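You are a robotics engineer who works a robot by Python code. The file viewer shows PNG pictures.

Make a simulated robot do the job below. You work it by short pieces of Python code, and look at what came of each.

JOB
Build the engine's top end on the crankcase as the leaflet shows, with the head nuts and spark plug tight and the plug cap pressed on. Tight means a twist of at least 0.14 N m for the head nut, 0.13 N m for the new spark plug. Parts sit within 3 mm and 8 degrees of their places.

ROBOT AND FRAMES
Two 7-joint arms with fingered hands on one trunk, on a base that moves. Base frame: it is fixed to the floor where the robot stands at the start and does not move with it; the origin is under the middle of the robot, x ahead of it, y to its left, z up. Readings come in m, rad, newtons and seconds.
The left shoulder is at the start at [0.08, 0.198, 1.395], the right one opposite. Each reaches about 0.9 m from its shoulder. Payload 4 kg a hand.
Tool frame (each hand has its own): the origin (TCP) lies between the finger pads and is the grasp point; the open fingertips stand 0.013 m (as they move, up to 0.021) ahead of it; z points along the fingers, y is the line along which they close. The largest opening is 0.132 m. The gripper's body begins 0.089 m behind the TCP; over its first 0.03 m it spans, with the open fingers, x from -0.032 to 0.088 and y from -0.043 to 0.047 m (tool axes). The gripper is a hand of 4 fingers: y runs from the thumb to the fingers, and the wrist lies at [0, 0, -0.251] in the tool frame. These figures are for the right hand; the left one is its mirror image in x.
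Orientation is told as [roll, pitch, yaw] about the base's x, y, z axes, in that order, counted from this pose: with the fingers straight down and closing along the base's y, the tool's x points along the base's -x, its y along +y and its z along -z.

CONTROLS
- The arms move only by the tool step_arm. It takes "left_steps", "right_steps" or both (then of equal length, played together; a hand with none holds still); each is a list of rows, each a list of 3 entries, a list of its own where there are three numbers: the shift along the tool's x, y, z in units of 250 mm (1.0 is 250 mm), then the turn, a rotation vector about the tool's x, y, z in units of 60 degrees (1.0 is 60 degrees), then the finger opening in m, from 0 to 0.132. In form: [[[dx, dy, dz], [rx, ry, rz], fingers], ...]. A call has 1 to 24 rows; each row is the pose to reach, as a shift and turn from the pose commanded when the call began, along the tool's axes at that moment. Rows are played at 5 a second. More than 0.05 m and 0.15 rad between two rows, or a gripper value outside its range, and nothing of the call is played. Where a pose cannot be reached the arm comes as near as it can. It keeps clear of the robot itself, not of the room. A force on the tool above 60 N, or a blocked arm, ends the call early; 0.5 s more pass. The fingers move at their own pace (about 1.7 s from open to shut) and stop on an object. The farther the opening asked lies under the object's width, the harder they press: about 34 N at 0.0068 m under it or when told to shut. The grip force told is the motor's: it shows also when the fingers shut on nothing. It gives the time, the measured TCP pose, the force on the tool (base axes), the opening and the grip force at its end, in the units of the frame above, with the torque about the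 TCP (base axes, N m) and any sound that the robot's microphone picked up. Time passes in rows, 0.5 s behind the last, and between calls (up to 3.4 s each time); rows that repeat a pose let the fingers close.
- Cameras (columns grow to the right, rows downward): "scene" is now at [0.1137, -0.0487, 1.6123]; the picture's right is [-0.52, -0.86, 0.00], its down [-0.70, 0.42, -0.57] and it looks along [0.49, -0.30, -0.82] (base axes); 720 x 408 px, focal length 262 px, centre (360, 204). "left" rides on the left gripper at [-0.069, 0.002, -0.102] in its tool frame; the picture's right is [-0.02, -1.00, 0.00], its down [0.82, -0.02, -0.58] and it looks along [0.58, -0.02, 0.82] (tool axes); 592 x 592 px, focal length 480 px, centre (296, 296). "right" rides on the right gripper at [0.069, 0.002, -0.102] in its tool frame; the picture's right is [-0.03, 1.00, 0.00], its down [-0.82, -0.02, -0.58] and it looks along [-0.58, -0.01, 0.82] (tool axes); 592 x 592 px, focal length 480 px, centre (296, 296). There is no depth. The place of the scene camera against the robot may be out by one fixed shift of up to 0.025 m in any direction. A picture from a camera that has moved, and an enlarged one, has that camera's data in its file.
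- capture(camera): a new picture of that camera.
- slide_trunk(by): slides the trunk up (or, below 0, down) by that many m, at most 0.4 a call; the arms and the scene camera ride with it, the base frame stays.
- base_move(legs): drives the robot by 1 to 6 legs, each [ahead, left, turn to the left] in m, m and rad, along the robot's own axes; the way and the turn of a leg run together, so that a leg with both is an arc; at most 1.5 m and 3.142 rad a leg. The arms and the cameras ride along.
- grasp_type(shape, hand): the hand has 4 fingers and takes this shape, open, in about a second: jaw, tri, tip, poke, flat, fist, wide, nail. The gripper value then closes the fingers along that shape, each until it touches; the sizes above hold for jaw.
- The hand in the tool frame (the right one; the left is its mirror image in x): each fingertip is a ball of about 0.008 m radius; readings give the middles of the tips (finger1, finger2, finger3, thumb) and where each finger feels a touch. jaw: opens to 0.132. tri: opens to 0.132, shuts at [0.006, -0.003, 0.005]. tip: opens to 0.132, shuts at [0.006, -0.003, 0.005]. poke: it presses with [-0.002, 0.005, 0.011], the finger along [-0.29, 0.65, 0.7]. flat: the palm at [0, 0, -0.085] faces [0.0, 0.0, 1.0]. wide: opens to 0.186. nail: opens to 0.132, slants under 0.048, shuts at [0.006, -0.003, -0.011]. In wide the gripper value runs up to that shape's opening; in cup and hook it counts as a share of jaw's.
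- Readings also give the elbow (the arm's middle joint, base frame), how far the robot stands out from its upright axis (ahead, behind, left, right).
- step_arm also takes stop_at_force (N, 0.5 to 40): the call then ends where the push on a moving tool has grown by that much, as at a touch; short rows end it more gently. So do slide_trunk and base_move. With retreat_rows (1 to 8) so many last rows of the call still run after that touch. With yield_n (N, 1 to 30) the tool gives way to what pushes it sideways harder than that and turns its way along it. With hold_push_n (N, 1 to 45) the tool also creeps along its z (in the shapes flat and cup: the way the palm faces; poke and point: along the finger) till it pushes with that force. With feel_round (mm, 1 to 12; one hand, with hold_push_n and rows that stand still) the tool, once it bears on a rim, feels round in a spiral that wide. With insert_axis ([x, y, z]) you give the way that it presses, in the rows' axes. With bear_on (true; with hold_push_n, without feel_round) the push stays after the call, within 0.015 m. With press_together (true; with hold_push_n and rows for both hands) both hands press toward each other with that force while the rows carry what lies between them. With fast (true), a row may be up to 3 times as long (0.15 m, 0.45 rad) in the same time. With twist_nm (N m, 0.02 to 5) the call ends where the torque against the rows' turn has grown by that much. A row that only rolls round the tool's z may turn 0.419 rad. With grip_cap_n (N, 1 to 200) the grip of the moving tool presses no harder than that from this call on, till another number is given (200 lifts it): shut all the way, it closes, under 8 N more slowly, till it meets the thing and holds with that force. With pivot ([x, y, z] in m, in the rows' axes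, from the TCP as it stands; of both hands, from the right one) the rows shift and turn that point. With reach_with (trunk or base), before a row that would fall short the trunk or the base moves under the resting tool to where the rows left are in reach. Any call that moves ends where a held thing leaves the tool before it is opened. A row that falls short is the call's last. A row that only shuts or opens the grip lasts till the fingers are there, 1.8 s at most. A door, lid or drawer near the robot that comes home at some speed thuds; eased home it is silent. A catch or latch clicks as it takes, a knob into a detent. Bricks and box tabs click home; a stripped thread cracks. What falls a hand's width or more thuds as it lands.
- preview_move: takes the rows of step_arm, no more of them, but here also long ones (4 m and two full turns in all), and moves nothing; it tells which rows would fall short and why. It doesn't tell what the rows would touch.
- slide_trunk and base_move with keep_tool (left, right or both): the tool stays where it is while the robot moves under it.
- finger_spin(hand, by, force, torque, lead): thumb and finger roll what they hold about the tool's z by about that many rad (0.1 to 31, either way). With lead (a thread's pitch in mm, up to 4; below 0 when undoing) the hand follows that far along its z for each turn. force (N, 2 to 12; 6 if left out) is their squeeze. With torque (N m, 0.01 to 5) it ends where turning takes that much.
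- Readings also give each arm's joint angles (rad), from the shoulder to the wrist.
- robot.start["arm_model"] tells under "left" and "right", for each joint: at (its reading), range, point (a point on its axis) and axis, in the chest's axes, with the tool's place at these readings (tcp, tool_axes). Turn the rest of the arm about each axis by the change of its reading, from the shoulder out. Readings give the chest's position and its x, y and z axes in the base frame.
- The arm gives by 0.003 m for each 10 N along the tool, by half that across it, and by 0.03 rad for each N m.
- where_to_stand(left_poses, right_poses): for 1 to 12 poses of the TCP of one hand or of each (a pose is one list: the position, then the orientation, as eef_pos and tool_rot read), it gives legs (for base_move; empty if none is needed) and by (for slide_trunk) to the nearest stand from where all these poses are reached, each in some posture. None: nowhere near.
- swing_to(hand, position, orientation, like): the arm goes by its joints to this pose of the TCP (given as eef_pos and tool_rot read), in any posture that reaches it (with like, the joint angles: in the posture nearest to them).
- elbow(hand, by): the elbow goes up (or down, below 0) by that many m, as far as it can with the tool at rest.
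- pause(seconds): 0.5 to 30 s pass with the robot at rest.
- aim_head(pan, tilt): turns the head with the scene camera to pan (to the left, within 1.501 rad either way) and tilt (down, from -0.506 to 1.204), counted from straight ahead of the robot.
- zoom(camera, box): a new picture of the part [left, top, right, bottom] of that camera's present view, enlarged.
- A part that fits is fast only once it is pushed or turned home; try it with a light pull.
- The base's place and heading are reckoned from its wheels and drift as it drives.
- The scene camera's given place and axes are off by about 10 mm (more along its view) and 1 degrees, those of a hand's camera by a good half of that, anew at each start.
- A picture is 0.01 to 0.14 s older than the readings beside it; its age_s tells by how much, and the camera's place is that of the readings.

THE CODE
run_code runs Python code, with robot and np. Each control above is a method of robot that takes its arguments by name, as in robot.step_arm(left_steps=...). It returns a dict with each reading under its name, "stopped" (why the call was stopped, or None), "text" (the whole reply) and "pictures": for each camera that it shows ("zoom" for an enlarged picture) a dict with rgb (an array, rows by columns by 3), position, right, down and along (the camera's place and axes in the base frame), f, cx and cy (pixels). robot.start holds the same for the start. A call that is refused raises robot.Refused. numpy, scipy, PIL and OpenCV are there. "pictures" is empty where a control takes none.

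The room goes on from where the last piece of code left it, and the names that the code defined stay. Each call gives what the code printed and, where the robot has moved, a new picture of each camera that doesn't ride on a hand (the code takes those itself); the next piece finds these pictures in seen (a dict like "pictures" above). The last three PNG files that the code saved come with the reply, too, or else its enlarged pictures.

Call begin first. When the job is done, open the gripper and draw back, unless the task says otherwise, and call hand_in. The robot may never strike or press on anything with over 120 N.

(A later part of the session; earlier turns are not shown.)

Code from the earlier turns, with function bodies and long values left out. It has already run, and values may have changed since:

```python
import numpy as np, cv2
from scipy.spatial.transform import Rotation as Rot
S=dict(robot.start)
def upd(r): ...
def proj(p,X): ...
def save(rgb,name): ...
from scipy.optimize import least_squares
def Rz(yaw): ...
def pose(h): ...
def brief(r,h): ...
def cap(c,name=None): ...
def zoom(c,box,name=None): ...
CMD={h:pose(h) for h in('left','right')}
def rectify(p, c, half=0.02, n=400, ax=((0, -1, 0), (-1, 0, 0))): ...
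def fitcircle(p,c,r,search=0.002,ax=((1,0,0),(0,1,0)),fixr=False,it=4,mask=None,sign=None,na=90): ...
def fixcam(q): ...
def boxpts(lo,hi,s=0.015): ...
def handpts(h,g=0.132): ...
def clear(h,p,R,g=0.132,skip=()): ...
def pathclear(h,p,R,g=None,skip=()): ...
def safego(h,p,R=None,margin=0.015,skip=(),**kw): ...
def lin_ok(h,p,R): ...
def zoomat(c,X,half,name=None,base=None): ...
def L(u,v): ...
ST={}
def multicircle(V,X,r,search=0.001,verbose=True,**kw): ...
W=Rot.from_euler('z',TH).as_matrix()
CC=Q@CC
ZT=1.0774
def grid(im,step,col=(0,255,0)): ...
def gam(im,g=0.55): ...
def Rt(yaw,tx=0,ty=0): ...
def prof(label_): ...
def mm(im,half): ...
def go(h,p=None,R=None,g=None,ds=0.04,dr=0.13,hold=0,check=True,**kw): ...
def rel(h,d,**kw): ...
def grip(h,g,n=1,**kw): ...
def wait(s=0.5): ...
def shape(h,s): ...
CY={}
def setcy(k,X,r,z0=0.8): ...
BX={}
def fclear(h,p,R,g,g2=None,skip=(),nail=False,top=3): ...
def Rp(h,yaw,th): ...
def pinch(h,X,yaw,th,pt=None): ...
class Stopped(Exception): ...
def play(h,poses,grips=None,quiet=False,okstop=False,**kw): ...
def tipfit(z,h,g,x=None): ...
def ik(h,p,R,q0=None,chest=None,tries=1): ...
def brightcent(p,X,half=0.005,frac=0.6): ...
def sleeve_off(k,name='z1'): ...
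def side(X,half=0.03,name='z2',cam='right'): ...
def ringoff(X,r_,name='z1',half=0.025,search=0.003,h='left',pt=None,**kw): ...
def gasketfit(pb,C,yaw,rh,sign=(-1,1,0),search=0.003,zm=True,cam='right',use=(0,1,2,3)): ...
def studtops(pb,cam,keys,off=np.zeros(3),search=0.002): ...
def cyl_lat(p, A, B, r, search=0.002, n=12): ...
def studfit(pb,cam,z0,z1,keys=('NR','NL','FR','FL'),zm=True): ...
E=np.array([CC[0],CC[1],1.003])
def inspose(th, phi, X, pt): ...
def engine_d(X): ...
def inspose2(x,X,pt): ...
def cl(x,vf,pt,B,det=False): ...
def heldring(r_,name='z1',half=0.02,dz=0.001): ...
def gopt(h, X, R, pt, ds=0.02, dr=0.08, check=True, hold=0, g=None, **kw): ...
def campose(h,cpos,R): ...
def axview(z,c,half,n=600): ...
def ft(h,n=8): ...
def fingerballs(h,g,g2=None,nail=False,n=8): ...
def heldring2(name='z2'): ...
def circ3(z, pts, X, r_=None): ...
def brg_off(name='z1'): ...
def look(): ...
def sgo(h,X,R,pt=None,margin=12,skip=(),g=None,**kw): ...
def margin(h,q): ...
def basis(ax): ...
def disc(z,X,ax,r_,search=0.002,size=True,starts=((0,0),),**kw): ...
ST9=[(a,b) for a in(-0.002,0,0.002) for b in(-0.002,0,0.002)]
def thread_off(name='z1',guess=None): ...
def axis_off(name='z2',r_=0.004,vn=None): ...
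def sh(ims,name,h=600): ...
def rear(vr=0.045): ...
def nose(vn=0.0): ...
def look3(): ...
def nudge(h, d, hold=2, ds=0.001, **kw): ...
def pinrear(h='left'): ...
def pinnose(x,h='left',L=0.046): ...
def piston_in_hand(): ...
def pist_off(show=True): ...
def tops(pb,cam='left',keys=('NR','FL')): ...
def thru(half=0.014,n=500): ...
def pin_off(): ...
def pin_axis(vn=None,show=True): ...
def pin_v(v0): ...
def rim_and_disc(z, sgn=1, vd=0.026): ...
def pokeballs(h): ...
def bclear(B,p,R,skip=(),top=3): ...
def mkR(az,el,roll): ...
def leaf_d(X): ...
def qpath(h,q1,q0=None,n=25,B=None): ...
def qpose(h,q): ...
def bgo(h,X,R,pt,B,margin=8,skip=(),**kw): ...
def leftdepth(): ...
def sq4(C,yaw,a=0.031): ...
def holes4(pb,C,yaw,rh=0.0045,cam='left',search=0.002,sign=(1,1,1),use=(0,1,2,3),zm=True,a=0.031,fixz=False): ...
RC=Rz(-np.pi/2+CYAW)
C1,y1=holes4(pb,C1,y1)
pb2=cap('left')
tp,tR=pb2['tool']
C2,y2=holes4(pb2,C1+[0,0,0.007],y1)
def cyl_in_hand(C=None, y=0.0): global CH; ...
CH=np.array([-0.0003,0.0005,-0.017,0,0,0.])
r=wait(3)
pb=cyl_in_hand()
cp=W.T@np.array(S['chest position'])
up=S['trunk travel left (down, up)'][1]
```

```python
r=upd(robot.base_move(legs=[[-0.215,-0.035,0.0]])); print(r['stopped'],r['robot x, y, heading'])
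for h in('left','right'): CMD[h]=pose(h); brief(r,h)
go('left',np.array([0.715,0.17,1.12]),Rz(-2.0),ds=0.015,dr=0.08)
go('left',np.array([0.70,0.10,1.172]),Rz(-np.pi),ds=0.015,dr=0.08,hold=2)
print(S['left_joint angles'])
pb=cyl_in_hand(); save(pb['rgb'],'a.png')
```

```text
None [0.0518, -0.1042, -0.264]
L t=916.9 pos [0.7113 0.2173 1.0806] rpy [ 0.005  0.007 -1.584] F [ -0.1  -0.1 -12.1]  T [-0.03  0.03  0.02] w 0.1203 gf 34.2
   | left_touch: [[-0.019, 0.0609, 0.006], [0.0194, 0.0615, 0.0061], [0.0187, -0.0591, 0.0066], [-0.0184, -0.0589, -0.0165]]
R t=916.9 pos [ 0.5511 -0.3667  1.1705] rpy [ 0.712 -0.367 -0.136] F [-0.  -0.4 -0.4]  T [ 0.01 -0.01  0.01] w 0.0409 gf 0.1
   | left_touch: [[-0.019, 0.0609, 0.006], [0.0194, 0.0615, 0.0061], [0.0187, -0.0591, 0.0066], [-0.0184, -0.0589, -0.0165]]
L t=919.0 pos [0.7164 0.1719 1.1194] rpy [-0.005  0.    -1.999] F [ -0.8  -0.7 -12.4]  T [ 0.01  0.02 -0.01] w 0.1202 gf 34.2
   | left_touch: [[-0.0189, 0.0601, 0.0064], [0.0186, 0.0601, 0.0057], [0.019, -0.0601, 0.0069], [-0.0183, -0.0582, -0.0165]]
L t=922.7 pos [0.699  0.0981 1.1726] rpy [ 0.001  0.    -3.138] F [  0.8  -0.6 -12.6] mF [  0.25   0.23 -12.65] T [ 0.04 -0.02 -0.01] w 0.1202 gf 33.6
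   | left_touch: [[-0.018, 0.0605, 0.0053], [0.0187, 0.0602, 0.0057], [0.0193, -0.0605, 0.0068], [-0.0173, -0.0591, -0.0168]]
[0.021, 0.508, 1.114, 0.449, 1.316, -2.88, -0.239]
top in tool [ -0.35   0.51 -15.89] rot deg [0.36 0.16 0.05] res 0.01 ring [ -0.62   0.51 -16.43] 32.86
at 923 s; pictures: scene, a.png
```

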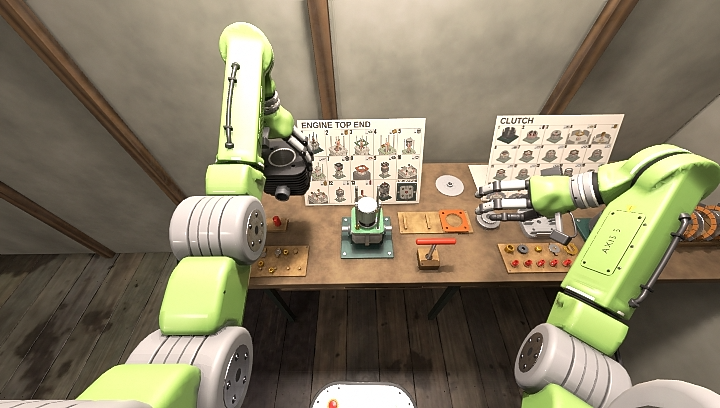

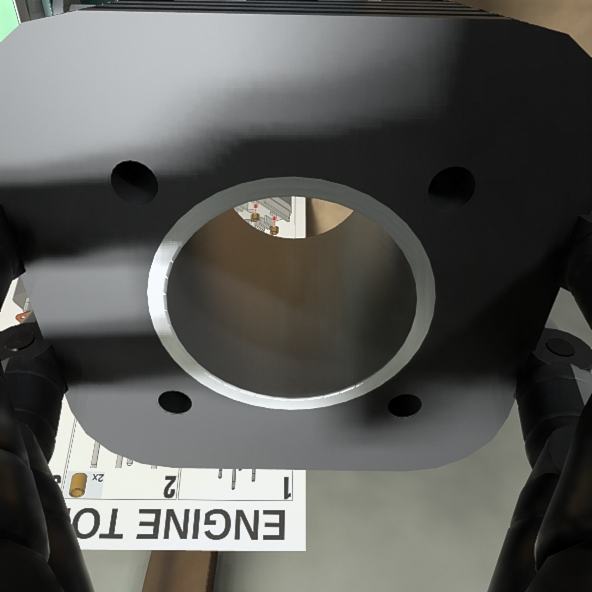

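```python
BX['orange']=([0.66,-0.50,0.8],[0.78,-0.2,0.87])
res=[]; tgt=np.array([CC[0],CC[1],1.07])
for az in (85,95,105):
  for el in (20,28,36):
    for roll in (180,200):
      R=mkR(az,el,roll)
      for cu in (0.69,0.715):
        for cv in (-0.36,-0.39):
          for cz in (0.94,0.965):
            p,_=campose('right',[cu,cv,cz],R); c=fclear('right',p,R,0.12,top=1)[0]
            if c[0]<15: continue
            d=R.T@(tgt-[cu,cv,cz]); d/=np.linalg.norm(d); ang=np.degrees(np.arccos(d@[-0.58,-0.01,0.815]))
            if ang>19: continue
            e,q=ik('right',p,R,q0=[0.1,0.5,0.3,0.7,1.8,-2.1,-2.5])
            if e<0.002: res.append((az,el,roll,cu,cv,cz,c,round(ang),q.round(2).tolist()))
for x in res: print(x)
```

```text
at 923 s; pictures: none, as the robot has not moved
```

```python
res=[]
for az in (70,85,100):
  for el in (12,22,32):
    for roll in (180,210,240,270):
      R=mkR(az,el,roll)
      for cu in (0.66,0.69,0.72):
        for cv in (-0.34,-0.39):
          for cz in (0.95,0.98,1.01):
            p,_=campose('right',[cu,cv,cz],R)
            d=R.T@(tgt-[cu,cv,cz]); d/=np.linalg.norm(d); ang=np.degrees(np.arccos(d@[-0.58,-0.01,0.815]))
            if ang>21: continue
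            c=fclear('right',p,R,0.12,top=1)[0]
            if c[0]<10: continue
            e,q=ik('right',p,R,q0=[0.1,0.5,0.3,0.7,1.8,-2.1,-2.5])
            res.append((round(float(e),3),cz,az,el,roll,cu,cv,c,round(ang),q.round(2).tolist()))
print(len(res))
for x in sorted(res,key=lambda x:(x[0]>0.002,x[1],x[0]))[:30]: print(x)
```

```text
code203:11: RuntimeWarning: invalid value encountered in arccos
  d=R.T@(tgt-[cu,cv,cz]); d/=np.linalg.norm(d); ang=np.degrees(np.arccos(d@[-0.58,-0.01,0.815]))
Traceback (most recent call last):
  File "code203", line 16, in <module>
    res.append((round(float(e),3),cz,az,el,roll,cu,cv,c,round(ang),q.round(2).tolist()))
                                                        ~~~~~^^^^^
ValueError: cannot convert float NaN to integer
at 923 s; pictures: none, as the robot has not moved
```

```python
AXC=np.array([-0.58,-0.01,0.815]); AXC/=np.linalg.norm(AXC)
res=[]
for az in (70,85,100):
  for el in (12,22,32):
    for roll in (180,210,240,270):
      R=mkR(az,el,roll)
      for cu in (0.66,0.69,0.72):
        for cv in (-0.34,-0.39):
          for cz in (0.95,0.98,1.01):
            p,_=campose('right',[cu,cv,cz],R)
            d=R.T@(tgt-[cu,cv,cz]); d/=np.linalg.norm(d); ang=np.degrees(np.arccos(min(1,d@AXC)))
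            if ang>21: continue
            c=fclear('right',p,R,0.12,top=1)[0]
            if c[0]<10: continue
            e,q=ik('right',p,R,q0=[0.1,0.5,0.3,0.7,1.8,-2.1,-2.5])
            res.append((round(float(e),3),cz,az,el,roll,cu,cv,c,round(ang),q.round(2).tolist()))
print(len(res))
for x in sorted(res,key=lambda x:(x[0]>0.002,x[1],x[0]))[:30]: print(x)
```

```text
132
(0.0, 0.95, 70, 12, 180, 0.66, -0.34, (18.1, 'wrench'), 17, [0.35, 0.53, 0.15, 0.62, 1.96, -1.88, -2.81])
(0.0, 0.95, 70, 12, 180, 0.66, -0.39, (18.1, 'wrench'), 17, [0.44, 0.73, 0.01, 0.46, 1.97, -1.96, -2.89])
(0.0, 0.95, 70, 22, 180, 0.66, -0.39, (19.9, 'wrench'), 21, [0.4, 0.59, 0.14, 0.61, 1.79, -1.9, -2.78])
(0.0, 0.98, 70, 12, 180, 0.66, -0.34, (31.3, 'wrench'), 17, [0.35, 0.44, 0.26, 0.73, 1.98, -1.91, -2.68])
(0.0, 0.98, 70, 12, 180, 0.66, -0.39, (31.3, 'wrench'), 19, [0.44, 0.58, 0.18, 0.6, 2.01, -2.01, -2.71])
(0.0, 0.98, 70, 22, 180, 0.66, -0.34, (26.5, 'wrench'), 20, [0.31, 0.39, 0.3, 0.81, 1.79, -1.87, -2.6])
(0.0, 0.98, 70, 22, 180, 0.66, -0.39, (26.5, 'wrench'), 19, [0.4, 0.5, 0.25, 0.7, 1.82, -1.96, -2.64])
(0.0, 0.98, 85, 12, 180, 0.66, -0.34, (20.1, 'wrench'), 4, [0.33, 0.73, 0.08, 0.46, 2.07, -2.21, -2.72])
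(0.0, 0.98, 85, 22, 180, 0.66, -0.34, (10.7, 'wrench'), 9, [0.3, 0.59, 0.21, 0.61, 1.9, -2.15, -2.64])
(0.0, 0.98, 85, 22, 180, 0.66, -0.39, (10.7, 'wrench'), 6, [0.39, 0.76, 0.09, 0.47, 1.89, -2.22, -2.72])
(0.0, 0.98, 85, 22, 180, 0.69, -0.34, (37.0, 'wrench'), 13, [0.28, 0.94, -0.08, 0.38, 1.81, -2.02, -2.86])
(0.0, 0.98, 85, 32, 180, 0.69, -0.39, (33.7, 'wrench'), 18, [0.33, 0.98, -0.09, 0.38, 1.62, -2.0, -2.88])
(0.0, 1.01, 70, 12, 180, 0.66, -0.34, (54.5, 'wrench'), 20, [0.35, 0.38, 0.34, 0.81, 1.99, -1.94, -2.56])
(0.0, 1.01, 70, 22, 180, 0.66, -0.34, (48.4, 'wrench'), 18, [0.31, 0.35, 0.38, 0.88, 1.81, -1.92, -2.49])
(0.0, 1.01, 70, 22, 180, 0.66, -0.39, (48.4, 'wrench'), 19, [0.4, 0.45, 0.34, 0.77, 1.86, -2.02, -2.52])
(0.0, 1.01, 70, 32, 180, 0.66, -0.39, (39.8, 'wrench'), 21, [0.36, 0.42, 0.37, 0.84, 1.68, -2.0, -2.46])
(0.0, 1.01, 85, 12, 180, 0.66, -0.34, (45.9, 'wrench'), 9, [0.33, 0.6, 0.24, 0.56, 2.13, -2.27, -2.55])
(0.0, 1.01, 85, 12, 180, 0.66, -0.39, (45.1, 'wrench'), 12, [0.42, 0.8, 0.09, 0.41, 2.14, -2.36, -2.61])
(0.0, 1.01, 85, 12, 180, 0.69, -0.34, (62.4, 'wrench'), 14, [0.32, 0.98, -0.1, 0.36, 2.04, -2.16, -2.78])
(0.0, 1.01, 85, 22, 180, 0.66, -0.34, (31.2, 'wrench'), 4, [0.3, 0.52, 0.32, 0.67, 1.95, -2.22, -2.5])
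(0.0, 1.01, 85, 22, 180, 0.66, -0.39, (29.3, 'wrench'), 4, [0.39, 0.65, 0.25, 0.55, 1.98, -2.31, -2.55])
(0.0, 1.01, 85, 22, 180, 0.69, -0.34, (52.1, 'wrench'), 11, [0.28, 0.75, 0.15, 0.52, 1.89, -2.13, -2.65])
(0.0, 1.01, 85, 22, 210, 0.66, -0.34, (56.3, 'wrench'), 21, [0.3, 0.81, 0.12, 0.4, 1.85, -2.1, -2.22])
(0.0, 1.01, 85, 32, 180, 0.66, -0.34, (18.3, 'wrench'), 12, [0.26, 0.46, 0.37, 0.76, 1.78, -2.19, -2.46])
(0.0, 1.01, 85, 32, 180, 0.66, -0.39, (16.8, 'wrench'), 10, [0.35, 0.56, 0.32, 0.66, 1.81, -2.27, -2.51])
(0.0, 1.01, 85, 32, 180, 0.69, -0.34, (44.2, 'wrench'), 16, [0.24, 0.66, 0.23, 0.62, 1.71, -2.1, -2.58])
(0.0, 1.01, 85, 32, 180, 0.69, -0.39, (44.2, 'wrench'), 13, [0.33, 0.8, 0.13, 0.51, 1.72, -2.15, -2.66])
(0.0, 1.01, 100, 22, 180, 0.66, -0.34, (22.2, 'wrench'), 11, [0.28, 0.75, 0.22, 0.41, 2.05, -2.5, -2.55])
(0.0, 1.01, 100, 32, 180, 0.69, -0.34, (19.8, 'wrench'), 12, [0.23, 0.92, 0.04, 0.42, 1.75, -2.29, -2.71])
(0.0, 1.01, 100, 32, 210, 0.66, -0.34, (34.4, 'wrench'), 16, [0.23, 1.02, -0.07, 0.34, 1.68, -2.21, -2.32])
at 923 s; pictures: none, as the robot has not moved
```

```python
ROB=mkR(79,17,180); POB,_=campose('right',[0.668,-0.37,0.977],ROB); print(POB,ik('right',POB,ROB,q0=[0.4,0.5,0.25,0.7,1.82,-1.96,-2.64]),fclear('right',POB,ROB,0.12))
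sgo('right',POB+[0,-0.03,0.09],ROB,margin=20,g=0.12)
sgo('right',POB,ROB,margin=14,g=0.12,hold=2,stop_at_force=5)
print(S['right_joint angles'])
pr=cap('right'); save(pr['rgb'][::-1,::-1],'a.png')
x=studfit(pr,'right',1.04,1.055)
```

```text
[ 0.6944 -0.2679  1.0101] (np.float64(4.584472770182073e-05), array([ 0.3725,  0.7108,  0.102 ,  0.4989,  1.938 , -2.0886, -2.7461])) [(24.7, 'wrench'), (77.6, 'shaft'), (84.6, 'orange')]
R t=926.5 pos [ 0.6936 -0.2985  1.0995] rpy [ 0.008 -1.272  1.369] F [-0.6  0.4  0.6]  T [ 0.   -0.01  0.  ] w 0.1178 gf 0.1
   | left_touch: [[-0.0189, 0.0604, 0.0063], [0.0188, 0.0591, 0.0058], [0.0197, -0.0602, 0.0065], [-0.0174, -0.0596, -0.0159]]
R t=930.8 pos [ 0.6947 -0.2683  1.0113] rpy [-0.012 -1.275  1.39 ] F [-0.7  0.5 -0.3] mF [-0.01  0.2   0.17] T [0.01 0.01 0.03] w 0.1178 gf 0.0
   | left_touch: [[-0.019, 0.06, 0.0063], [0.0195, 0.0602, 0.0057], [0.0184, -0.0602, 0.0077], [-0.0179, -0.0587, -0.0161]]
[0.374, 0.695, 0.08, 0.571, 1.953, -2.107, -2.709]
studs [ 2.3721  0.8976 -3.8944] res [ 0.1788 -0.227  -0.1786  0.2268]
at 931 s; pictures: scene, a.png
```

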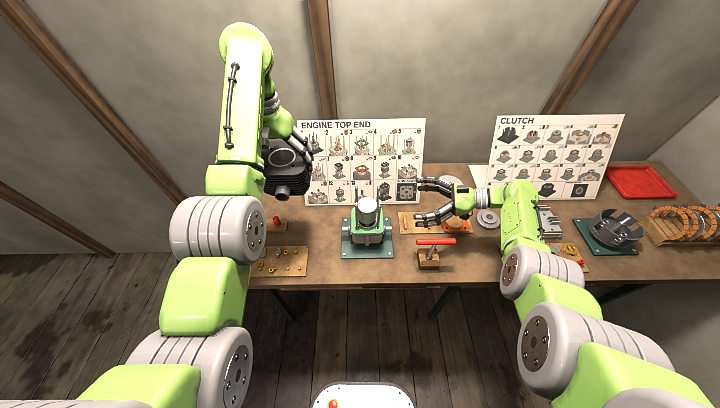

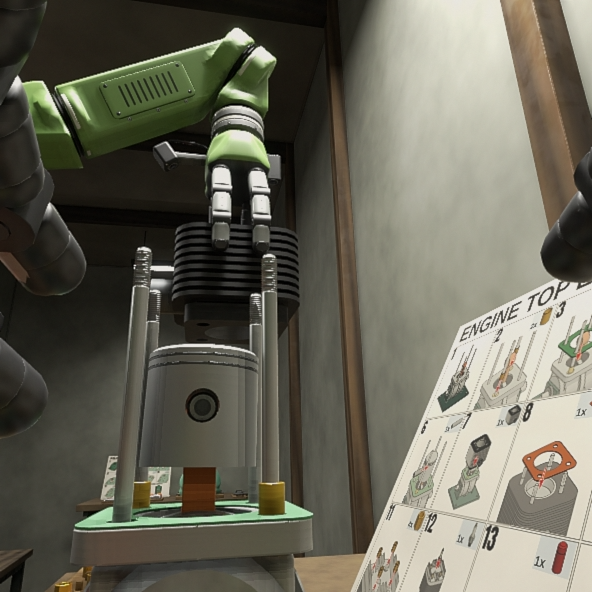

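```python
def setCC(d):
    global CC,E
    CC=np.array(CC,float).copy(); CC[:2]+=d[:2]; E=np.array([CC[0],CC[1],1.003])
    for k in ST: ST[k]=np.array(ST[k],float).copy(); ST[k][:2]+=d[:2]; CY['st'+k]=(ST[k][0],ST[k][1],0.004,0.8,ZT)
    print('CC',CC)
setCC(np.array([0.0024,0.0009]))
RCY=Rz(-np.pi-0.004)
gopt('left',np.array([CC[0],CC[1],1.188]),RCY,CH[:3],ds=0.015,hold=3)
print(S['left_joint angles'])
pr=cap('right'); z=zoomat('right',[CC[0],CC[1],1.09],0.065,None,pr); save(gam(z['rgb'][::-1,::-1],0.5),'a.png')
tl,Rl=pose('left'); B=tl+Rl@(CH[:3]+[0,0,0.089]); print(B)
save(grid(gam(rectify(z,B,0.07,700,((1,0,0),(0,1,0))),0.45),50),'b.png')
```

```text
CC [ 0.6703 -0.1124  1.0774]
L t=935.2 pos [ 0.6689 -0.1105  1.1709] rpy [ 0.    -0.001  3.137] F [ -0.8   0.3 -13.1] mF [ -0.06  -0.23 -12.75] T [ 0.03 -0.02  0.04] w 0.1202 gf 34.2
   | left_touch: [[-0.0189, 0.0606, 0.0065], [0.0182, 0.0606, 0.006], [0.0192, -0.0594, 0.0081], [-0.0174, -0.0588, -0.0157]]
[-0.368, 0.574, 1.11, 0.323, 1.124, -2.67, -0.049]
[ 0.6685 -0.111   1.0978]
at 935 s; pictures: scene, a.png, b.png
```

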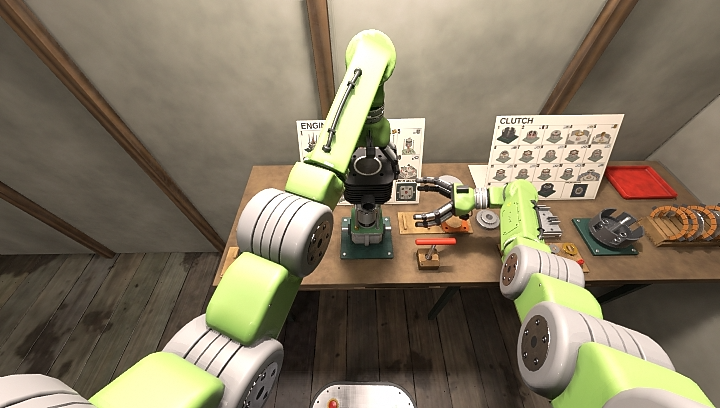

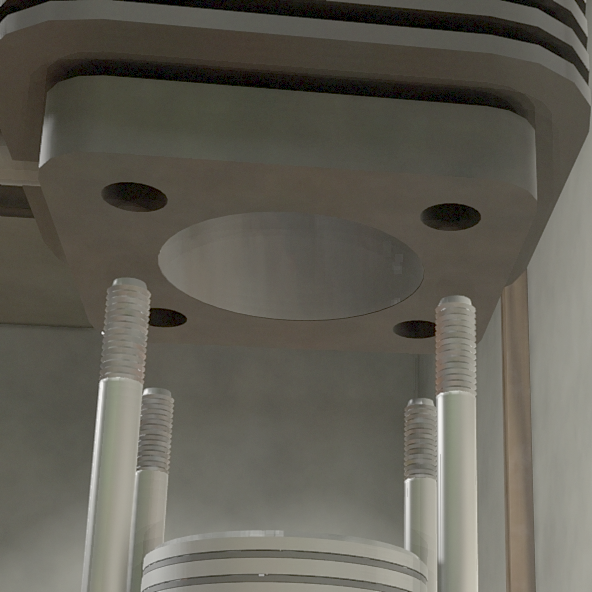

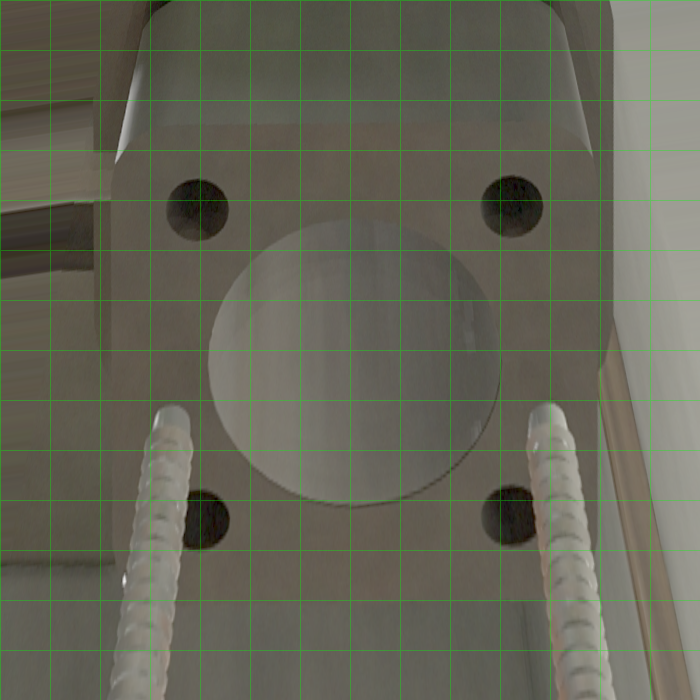

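```python
def under_fit(pr,C,yaw,rh=0.0062,use=(0,1,2,3),search=0.003,sign=(1,1,1),masks=None):
    ob=[]; rs=[]
    for i,X in enumerate(sq4(C,yaw)):
        if i not in use: continue
        z=zoomat('right',X,0.012,None,pr); m=None if masks is None else masks.get(i)
        c,rr,e=fitcircle(z,X,rh,search,fixr=True,sign=sign,mask=m); c,rr,e=fitcircle(z,c,rh,0.0008,sign=sign,fixr=True,mask=m); ob.append((i,proj(pr,c))); rs.append(round(float(e)*1e3,3))
    f=lambda x:np.concatenate([proj(pr,sq4(x[:3],x[3])[i])-uv for i,uv in ob])
    so=least_squares(f,[*C,yaw],x_scale=1e-3); print('under: C',so.x[:3].round(4),'yaw %.2f deg'%np.degrees(so.x[3]),'res px',so.fun.round(2),'e',rs)
    return so.x[:3],so.x[3]
Cb,yb=under_fit(pr,B+[0.001,0.0025,0],-0.005)
Cb,yb=under_fit(pr,Cb,yb,search=0.0012)
x=studfit(pr,'right',1.046,1.055); x2=studfit(pr,'right',0.975,1.0,keys=('NR','FR'))
print('offset holes-studs',(Cb[:2]-CC[:2]-x[:2])*1e3,'yaw',np.degrees(yb-x[2]), 'height',B[2]+0.089-Cb[2])
```

```text
under: C [ 0.6696 -0.111   1.0965] yaw -0.17 deg res px [-0.09  0.42 -0.1  -0.08  0.24 -0.02 -0.07 -0.44] e [0.036, 0.022, 0.042, 0.033]
under: C [ 0.6696 -0.1112  1.0964] yaw -0.21 deg res px [-0.06  0.42 -0.16 -0.13  0.19  0.02  0.02 -0.44] e [0.029, 0.025, 0.023, 0.044]
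studs [-0.0343 -0.5998 -3.1021] res [ 0.1563 -0.1982 -0.1566  0.1984]
studs [ 0.2052 -0.4192  0.0049] res [0. 0.]
offset holes-studs [-0.6953  1.848 ] yaw -0.03522262643728585 height 0.0903489236984032
at 935 s; pictures: 1982_zoom.png, 1983_zoom.png, 1984_zoom.png
```

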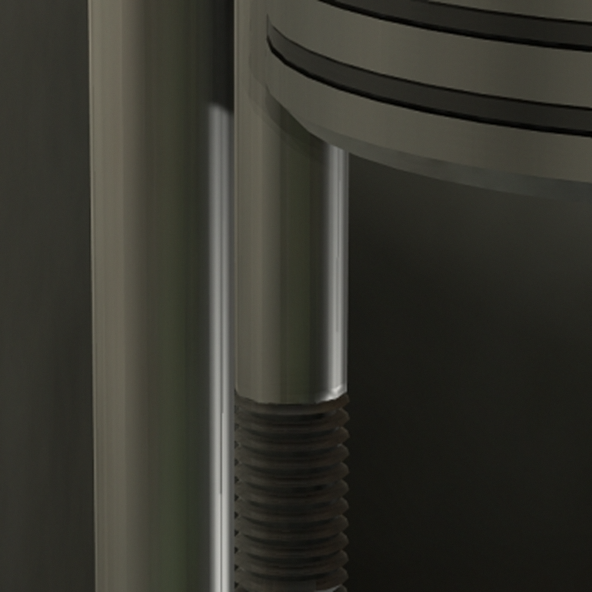

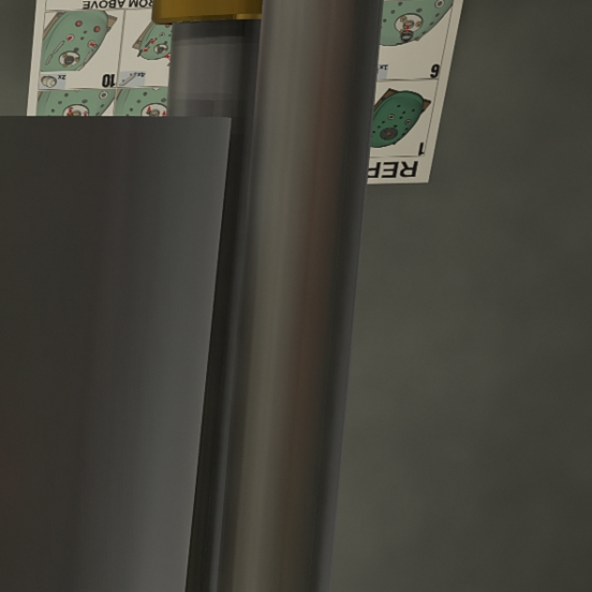

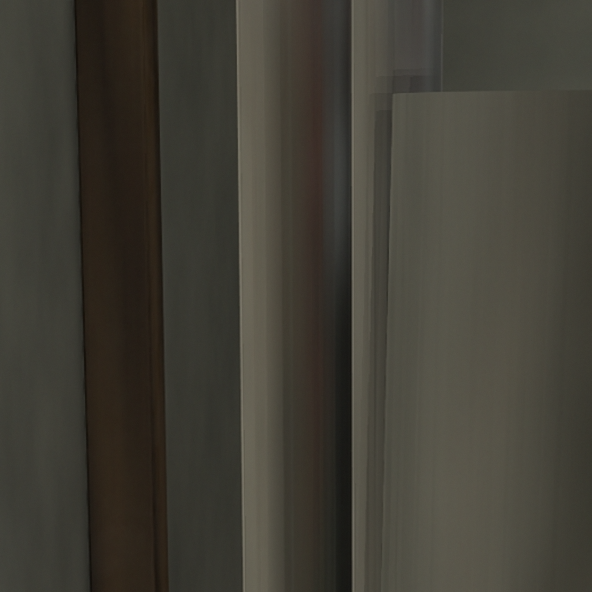

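```python
r=nudge('left',[0.0007,-0.0018,-0.015],ds=0.003,hold=3,stop_at_force=5)
pr=cap('right'); Cg=Cb+[0.0007,-0.0018,-0.015]
z=zoomat('right',[CC[0],CC[1],1.075],0.05,None,pr); save(gam(z['rgb'][::-1,::-1],0.5),'a.png')
save(grid(gam(rectify(z,[CC[0],CC[1],Cg[2]],0.05,800,((1,0,0),(0,1,0))),0.45),40),'b.png')
up_=lambda t:np.sin(t)<0.2
Cb2,yb2=under_fit(pr,Cg,yb,search=0.002,masks={i:up_ for i in range(4)})
x=studfit(pr,'right',1.046,1.055)
print('offset holes-studs',(Cb2[:2]-CC[:2]-x[:2])*1e3,'yaw',np.degrees(yb2-x[2]))
```

```text
L t=937.2 pos [ 0.6701 -0.1127  1.1569] rpy [ 0.    -0.001  3.137] F [  0.7  -0.3 -12.3] mF [ -0.1   -0.34 -13.19] T [-0.02 -0.01 -0.01] w 0.1202 gf 33.5
   | left_touch: [[-0.0192, 0.0595, 0.0061], [0.0192, 0.06, 0.0056], [0.0194, -0.0604, 0.0063], [-0.0186, -0.0588, -0.0163]]
under: C [ 0.6702 -0.1135  1.0815] yaw -0.18 deg res px [-0.07  0.44 -0.13 -0.13  0.19  0.01 -0.01 -0.44] e [0.025, 0.025, 0.017, 0.02]
studs [ 0.0604 -0.583  -3.0955] res [ 0.1727 -0.2188 -0.173   0.2191]
offset holes-studs [-0.1039 -0.4942] yaw 0.0006483686808257295
at 937 s; pictures: scene, a.png, b.png
```

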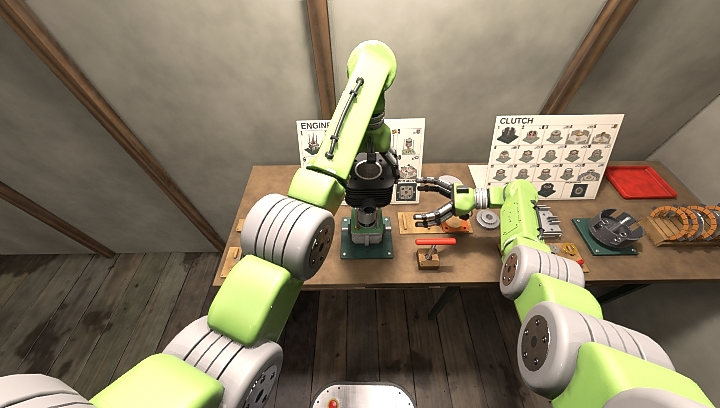

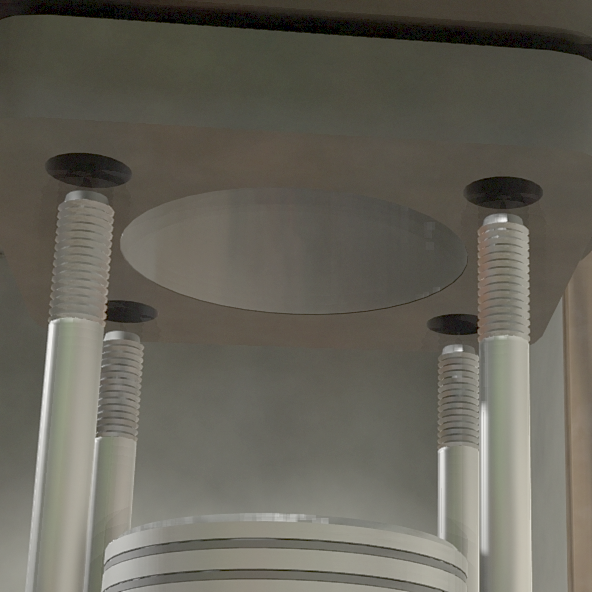

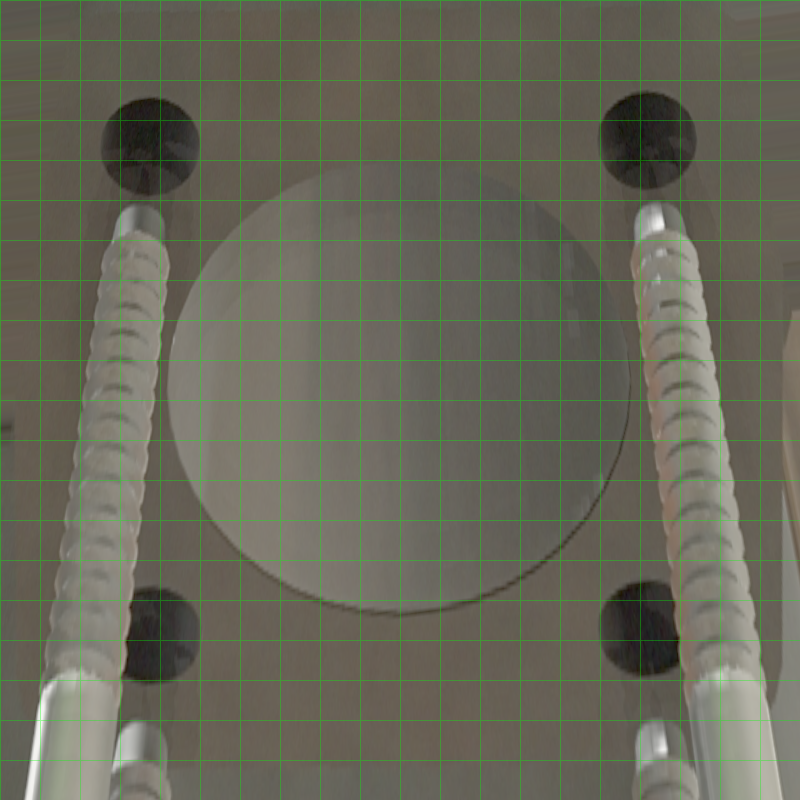

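```python
r=nudge('left',[0.0001,0.0004,-0.022],ds=0.002,hold=3,stop_at_force=5)
if not r['stopped']: r=nudge('left',[0,0,-0.022],ds=0.002,hold=3,stop_at_force=5)
pr=cap('right'); z=zoomat('right',[CC[0],CC[1],1.03],0.055,None,pr); save(gam(z['rgb'][::-1,::-1],0.5),'a.png')
pb=cyl_in_hand()
```

```text
L t=940.4 pos [ 0.6691 -0.1119  1.1353] rpy [ 0.    -0.001  3.137] F [  0.2   0.4 -14.1] mF [ -0.1   -0.03 -12.92] T [ 0.   -0.02  0.04] w 0.1202 gf 33.7
   | left_touch: [[-0.0191, 0.0607, 0.0059], [0.0188, 0.0592, 0.0059], [0.0191, -0.0596, 0.0067], [-0.0181, -0.0595, -0.0162]]
L t=943.4 pos [ 0.6705 -0.1129  1.1131] rpy [ 0.    -0.001  3.137] F [ -0.2  -0.3 -12.2] mF [  0.5  -0.  -12.9] T [-0.02 -0.   -0.03] w 0.1202 gf 34.0
   | left_touch: [[-0.0189, 0.0599, 0.0065], [0.019, 0.0598, 0.0059], [0.0188, -0.06, 0.0078], [-0.0183, -0.0591, -0.0157]]
top in tool [ -0.32   0.46 -15.67] rot deg [0.42 0.13 0.03] res 0.00 ring [ -0.36   0.45 -15.89] 32.95
at 943 s; pictures: scene, a.png
```

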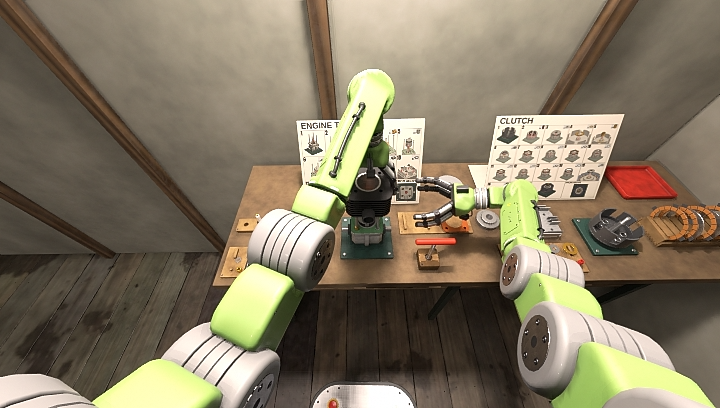

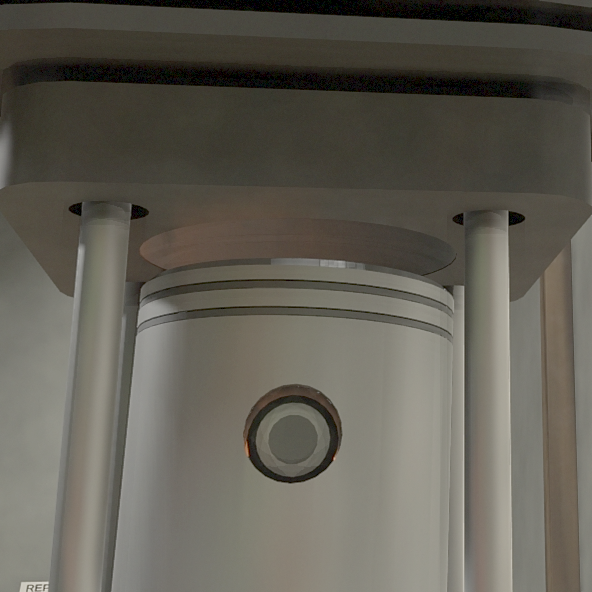

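```python
r=nudge('left',[0,0,-0.014],ds=0.001,hold=3,stop_at_force=4)
pr=cap('right'); z=zoomat('right',[CC[0],CC[1],1.01],0.055,None,pr); save(gam(z['rgb'][::-1,::-1],0.5),'a.png')
```

```text
L t=947.0 pos [ 0.6699 -0.1126  1.0989] rpy [-0.001 -0.001  3.136] F [ -0.4   0.7 -12.6] mF [ -0.31   0.68 -12.81] T [ 0.09 -0.06  0.02] w 0.1202 gf 34.0
   | left_touch: [[-0.0186, 0.0599, 0.0058], [0.0192, 0.0601, 0.0061], [0.0184, -0.0601, 0.007], [-0.0186, -0.0585, -0.016]]
at 947 s; pictures: scene, a.png
```

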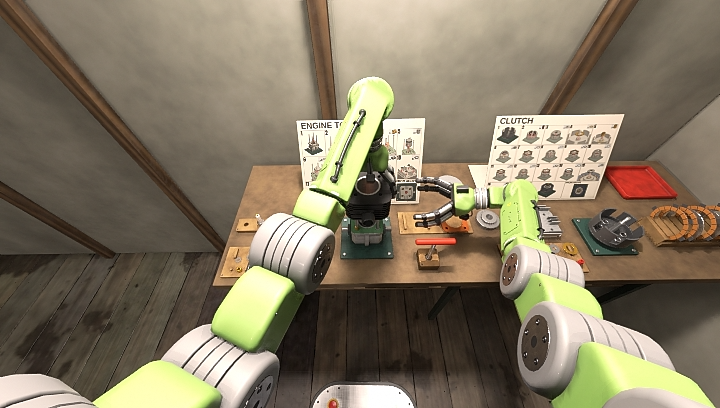

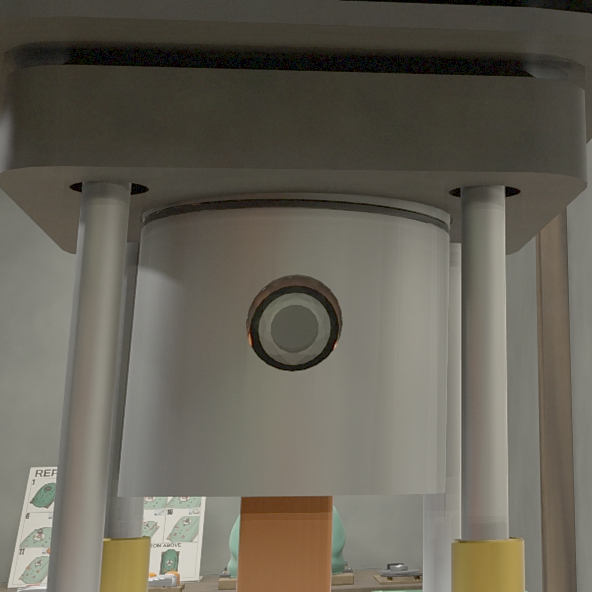

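```python
r=nudge('left',[0,0,-0.048],ds=0.0025,hold=3,stop_at_force=5)
pr=cap('right'); z=zoomat('right',[CC[0],CC[1],0.975],0.055,None,pr); i0=gam(z['rgb'][::-1,::-1],0.5)
if not r['stopped']:
    r=nudge('left',[0,0,-0.015],ds=0.001,hold=3,stop_at_force=5)
pr=cap('right'); z=zoomat('right',[CC[0],CC[1],0.975],0.055,None,pr); i1=gam(z['rgb'][::-1,::-1],0.5)
save(np.hstack([i0,i1]),'a.png')
```

```text
L t=951.8 pos [ 0.67   -0.1117  1.0515] rpy [ 0.    -0.001  3.137] F [ -0.9  -0.9 -11.8] mF [  0.14  -0.06 -12.63] T [ 0.01  0.   -0.01] w 0.1203 gf 33.5
   | left_touch: [[-0.0195, 0.0596, 0.0058], [0.0195, 0.0599, 0.0065], [0.019, -0.0605, 0.0068], [-0.0182, -0.0601, -0.0152]]
L t=955.6 pos [ 0.6693 -0.1131  1.0352] rpy [ 0.    -0.001  3.137] F [  0.   -0.1 -13.2] mF [  0.39  -0.33 -12.95] T [-0.01 -0.01 -0.01] w 0.1203 gf 33.8
   | left_touch: [[-0.0191, 0.0602, 0.0055], [0.0191, 0.0598, 0.0063], [0.0191, -0.0599, 0.0076], [-0.0184, -0.06, -0.016]]
at 956 s; pictures: scene, a.png
```

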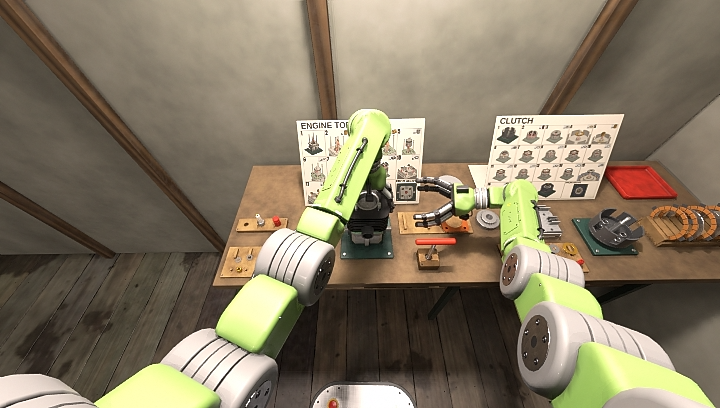

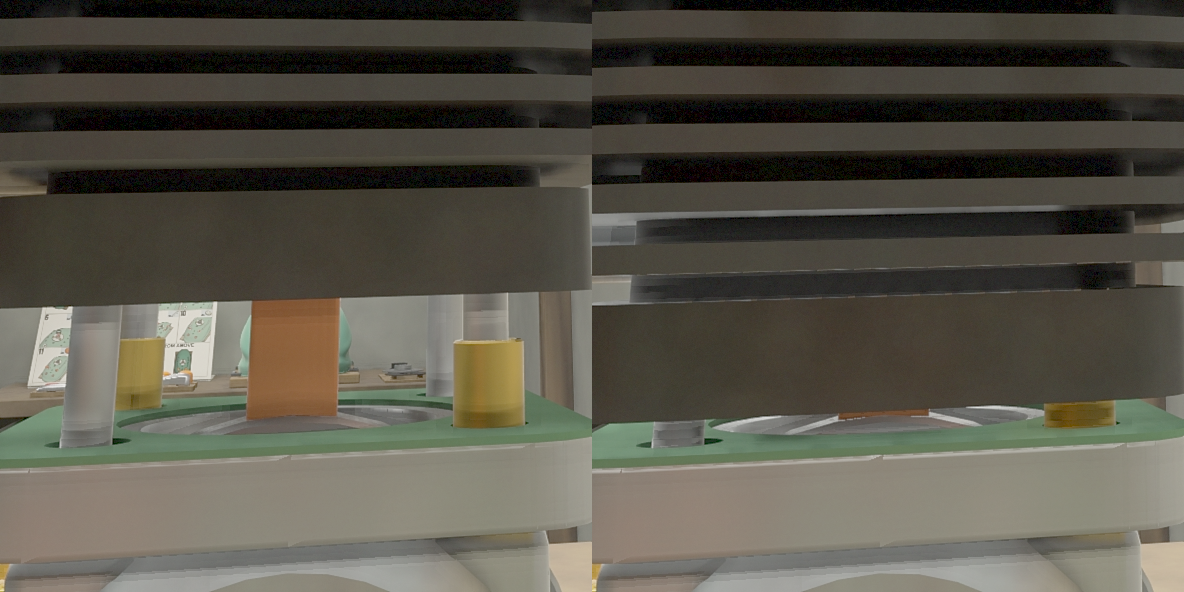

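```python
r=nudge('left',[0,0,-0.013],ds=0.001,hold=2,stop_at_force=11)
r=wait(0.6); brief(r,'left')
pr=cap('right'); z=zoomat('right',[CC[0],CC[1]-0.048,0.96],0.055,None,pr); save(gam(z['rgb'][::-1,::-1],0.5),'a.png')
```

```text
(cmd reset; err 0.0176 0.011)
L t=957.5 pos [ 0.6765 -0.1127  1.0399] rpy [0.005 0.01  3.135] F [  6.    2.3 -11.7]  T [ 0.01 -0.15 -0.02] w 0.1097 gf 34.4
   | left_touch: [[-0.0182, 0.0602, 0.0075], [0.0188, 0.0599, 0.0069], [0.018, -0.06, 0.0074], [-0.0173, -0.06, 0.0008]] | stopped in row 7 (left hand): the force on the tool passed its limit at 118 N (the readings are from after the stop); the commanded pose is now the measured one
L t=958.4 pos [ 0.6767 -0.114   1.0388] rpy [0.014 0.023 3.135] F [ 5.3  2.5 -6.7] mF [ 7.66  2.14 -5.61] T [-0.14 -0.1   0.15] w 0.1071 gf 8.1
   | left_touch: [[-0.0176, 0.06, 0.0053], [0.0178, 0.0602, 0.0049], [0.018, -0.0596, 0.0049], [-0.0196, -0.0599, 0.0042]]
at 958 s; hardest force stop 118 N; pictures: scene, a.png
```

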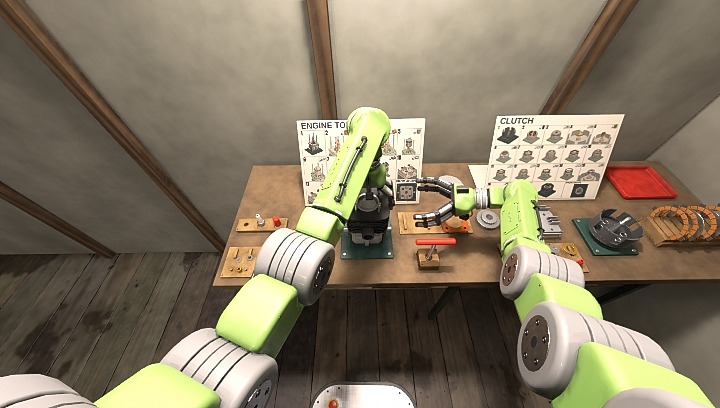

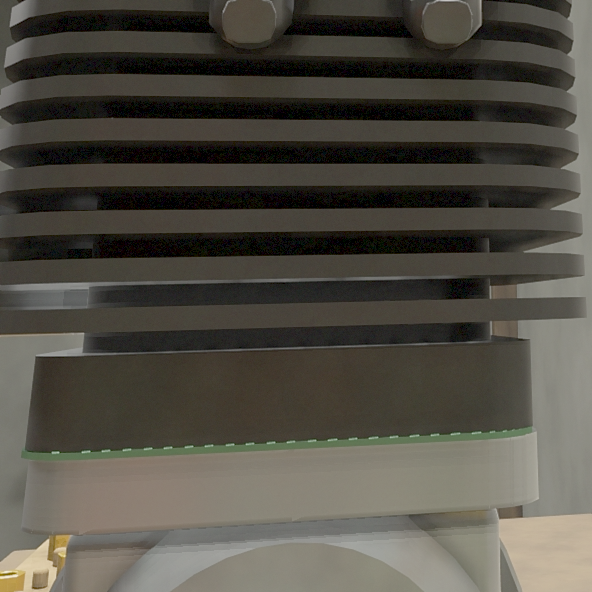

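```python
print(r['text'])
r=grip('left',0.132,n=3)
pb=cap('left','a')
r=nudge('left',[0,0,0.03],ds=0.004,hold=1,stop_at_force=4)
r=nudge('left',[0,0,0.05],ds=0.01,hold=1,stop_at_force=4)
pb=cap('left','b'); zs=zoom('scene',[325,180,415,265],'c')
```

```text
time: 958.4
left_eef_pos: [0.6328, -0.2656, 1.0388]
left_tool_rot: [0.014, 0.023, 2.905]
left_force: [5.7, 1.2, -6.7]
left_mean force: [7.95, 0.33, -5.61]
left_wrist_torque: [-0.16, -0.07, 0.15]
left_gripper_width: 0.1071
left_grip_force: 8.1
left_shape: jaw
left_fingertips: [[-0.0179, 0.0622, 0.0043], [0.0172, 0.0632, 0.0058], [0.0179, -0.0628, 0.0049], [-0.0189, -0.0633, 0.0052]]
left_touch: [[-0.0176, 0.06, 0.0053], [0.0178, 0.0602, 0.0049], [0.018, -0.0596, 0.0049], [-0.0196, -0.0599, 0.0042]]
left_joint angles: [-0.367, 0.456, 0.787, 0.602, 0.834, -2.286, -0.342]
left_elbow: [0.3761, -0.0771, 1.2443]
right_eef_pos: [0.6154, -0.4208, 1.0108]
right_tool_rot: [-0.01, -1.277, 1.158]
right_force: [-0.4, 0.3, -0.1]
right_mean force: [0.04, 0.02, -0.09]
right_wrist_torque: [-0.03, -0.01, 0.02]
right_gripper_width: 0.1178
right_grip_force: 0.1
right_shape: tip
right_fingertips: [[0.0178, 0.0687, 0.0049], [-0.018, 0.0677, 0.0051], [-0.0184, -0.0679, 0.0046], [0.0182, -0.0686, 0.005]]
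right_joint angles: [0.374, 0.698, 0.077, 0.567, 1.951, -2.103, -2.716]
right_elbow: [0.2775, -0.4644, 1.1902]
trunk travel left (down, up): [-0.825, 0.015]
robot x, y, heading: [0.052, -0.1042, -0.264]
stands out: [0.705, 0.275, 0.284, 0.45]
chest position: [0.0584, -0.1076, 1.4162]
chest axes: [[0.9653, -0.2613, -0.0053], [0.2613, 0.9653, 0.0007], [0.005, -0.002, 1.0]]
head pan, tilt: [0.002, 0.902]
stops so far: 4, the hardest at 118 N
L t=961.1 pos [ 0.6765 -0.1143  1.0387] rpy [0.013 0.021 3.136] F [-0.1 -1.2 -0.8] mF [ 1.04  0.29 -0.2 ] T [0.   0.03 0.  ] w 0.1308 gf 0.0
L t=963.2 pos [ 0.6753 -0.1134  1.064 ] rpy [0.013 0.021 3.136] F [-0.1 -0.3 -0.6]  T [-0.01 -0.    0.02] w 0.1308 gf 0.0
L t=965.8 pos [ 0.6761 -0.1133  1.1155] rpy [0.013 0.021 3.138] F [ 0.6 -0.4 -0.4]  T [-0.04 -0.02  0.  ] w 0.1308 gf 0.0
at 966 s; pictures: scene, a.png, b.png, c.png
```

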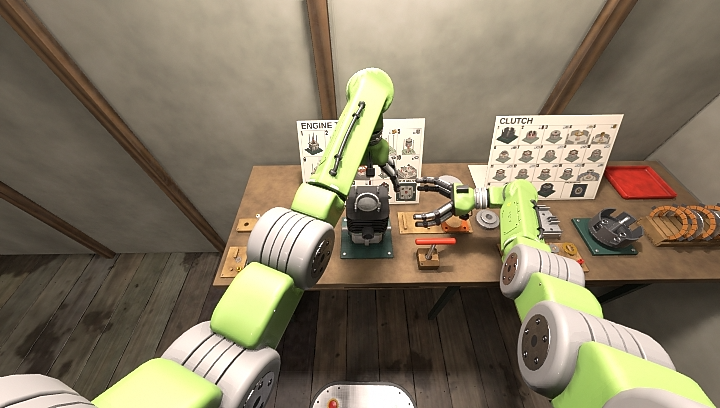

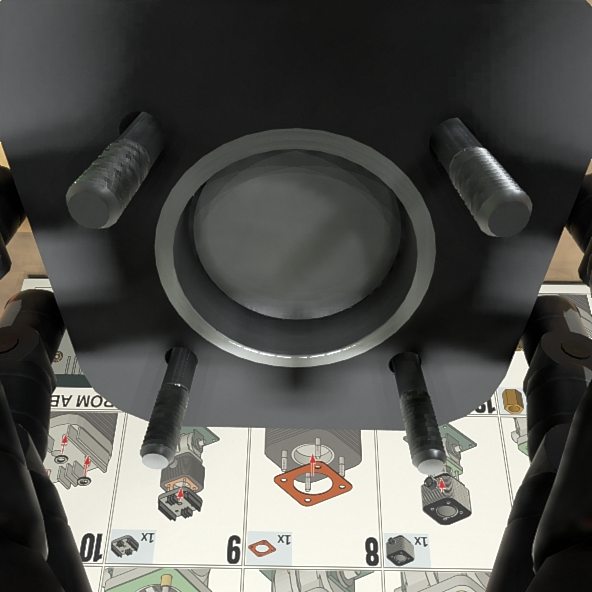

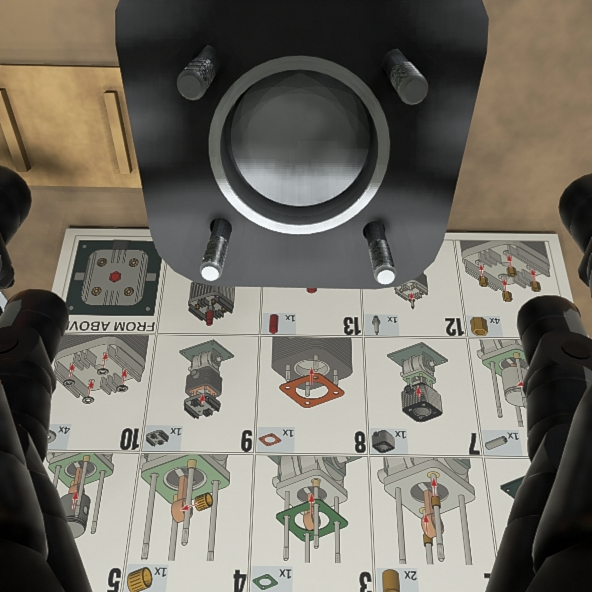

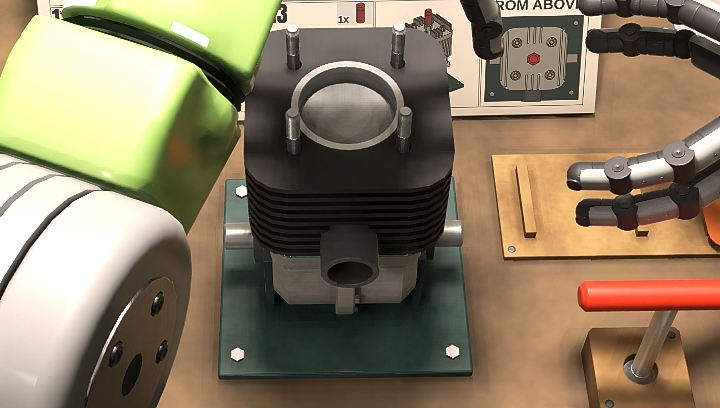

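```python
def stud_tops(pb,cam='left',use=(0,1,2,3),C=None):
    C=np.array([CC[0],CC[1],ZT]) if C is None else C; ob=[]; rs=[]
    for i,X in enumerate(sq4(C,0.0)):
        if i not in use: continue
        zl=zoomat(cam,X,0.009,None,pb); c,rr,e=disc(zl,X,np.array([0,0,1.]),0.003,0.0012,size=False,starts=ST9); ob.append((i,proj(pb,c))); rs.append(round(float(rr)*1e3,2))
    f=lambda x:np.concatenate([proj(pb,sq4(x[:3],x[3])[i])-uv for i,uv in ob])
    so=least_squares(f,[*C,0],x_scale=1e-3,loss='soft_l1',f_scale=0.3); print('stud tops: C',so.x[:3].round(4),'yaw %.2f deg'%np.degrees(so.x[3]),'res px',so.fun.round(2),'r',rs)
    return so.x[:3],so.x[3]
Cs,ys=stud_tops(pb)
z=zoomat('left',[CC[0],CC[1],1.045],0.045,'a',pb)
for z0,r0,sg,nm in((1.046,0.033,(-1,-1,-1),'ring'),):
    c,rr,e=fitcircle(z,[Cs[0],Cs[1],z0],r0,0.002,sign=sg); c,rr,e=fitcircle(z,c,rr,0.0006,sign=sg); c2=z['position']+(c-z['position'])*r0/rr; print(nm,c2,rr,e,'rel. stud tops',(c2-Cs)*1e3)
c,rr,e=fitcircle(z,[Cs[0],Cs[1],1.032],0.027,0.002,mask=lambda t:np.cos(t)>-0.3); c2=z['position']+(c-z['position'])*0.027/rr; print('crown',c,rr,e,(c2-Cs)*1e3)
```

```text
stud tops: C [ 0.6671 -0.113   1.0823] yaw -0.23 deg res px [ 0.33  0.65  0.15 -0.7  -5.06  0.1  -0.19 -0.09] r [3.03, 3.09, 2.99, 2.99]
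ring [ 0.6689 -0.1126  1.0466] 0.03311093385036428 1.229238855603003e-05 rel. stud tops [  1.8134   0.4495 -35.7089]
crown [ 0.6693 -0.1122  1.032 ] 0.027097181442871484 1.0757403376701582e-05 [  2.0053   0.8246 -49.6179]
at 966 s; pictures: a.png
```

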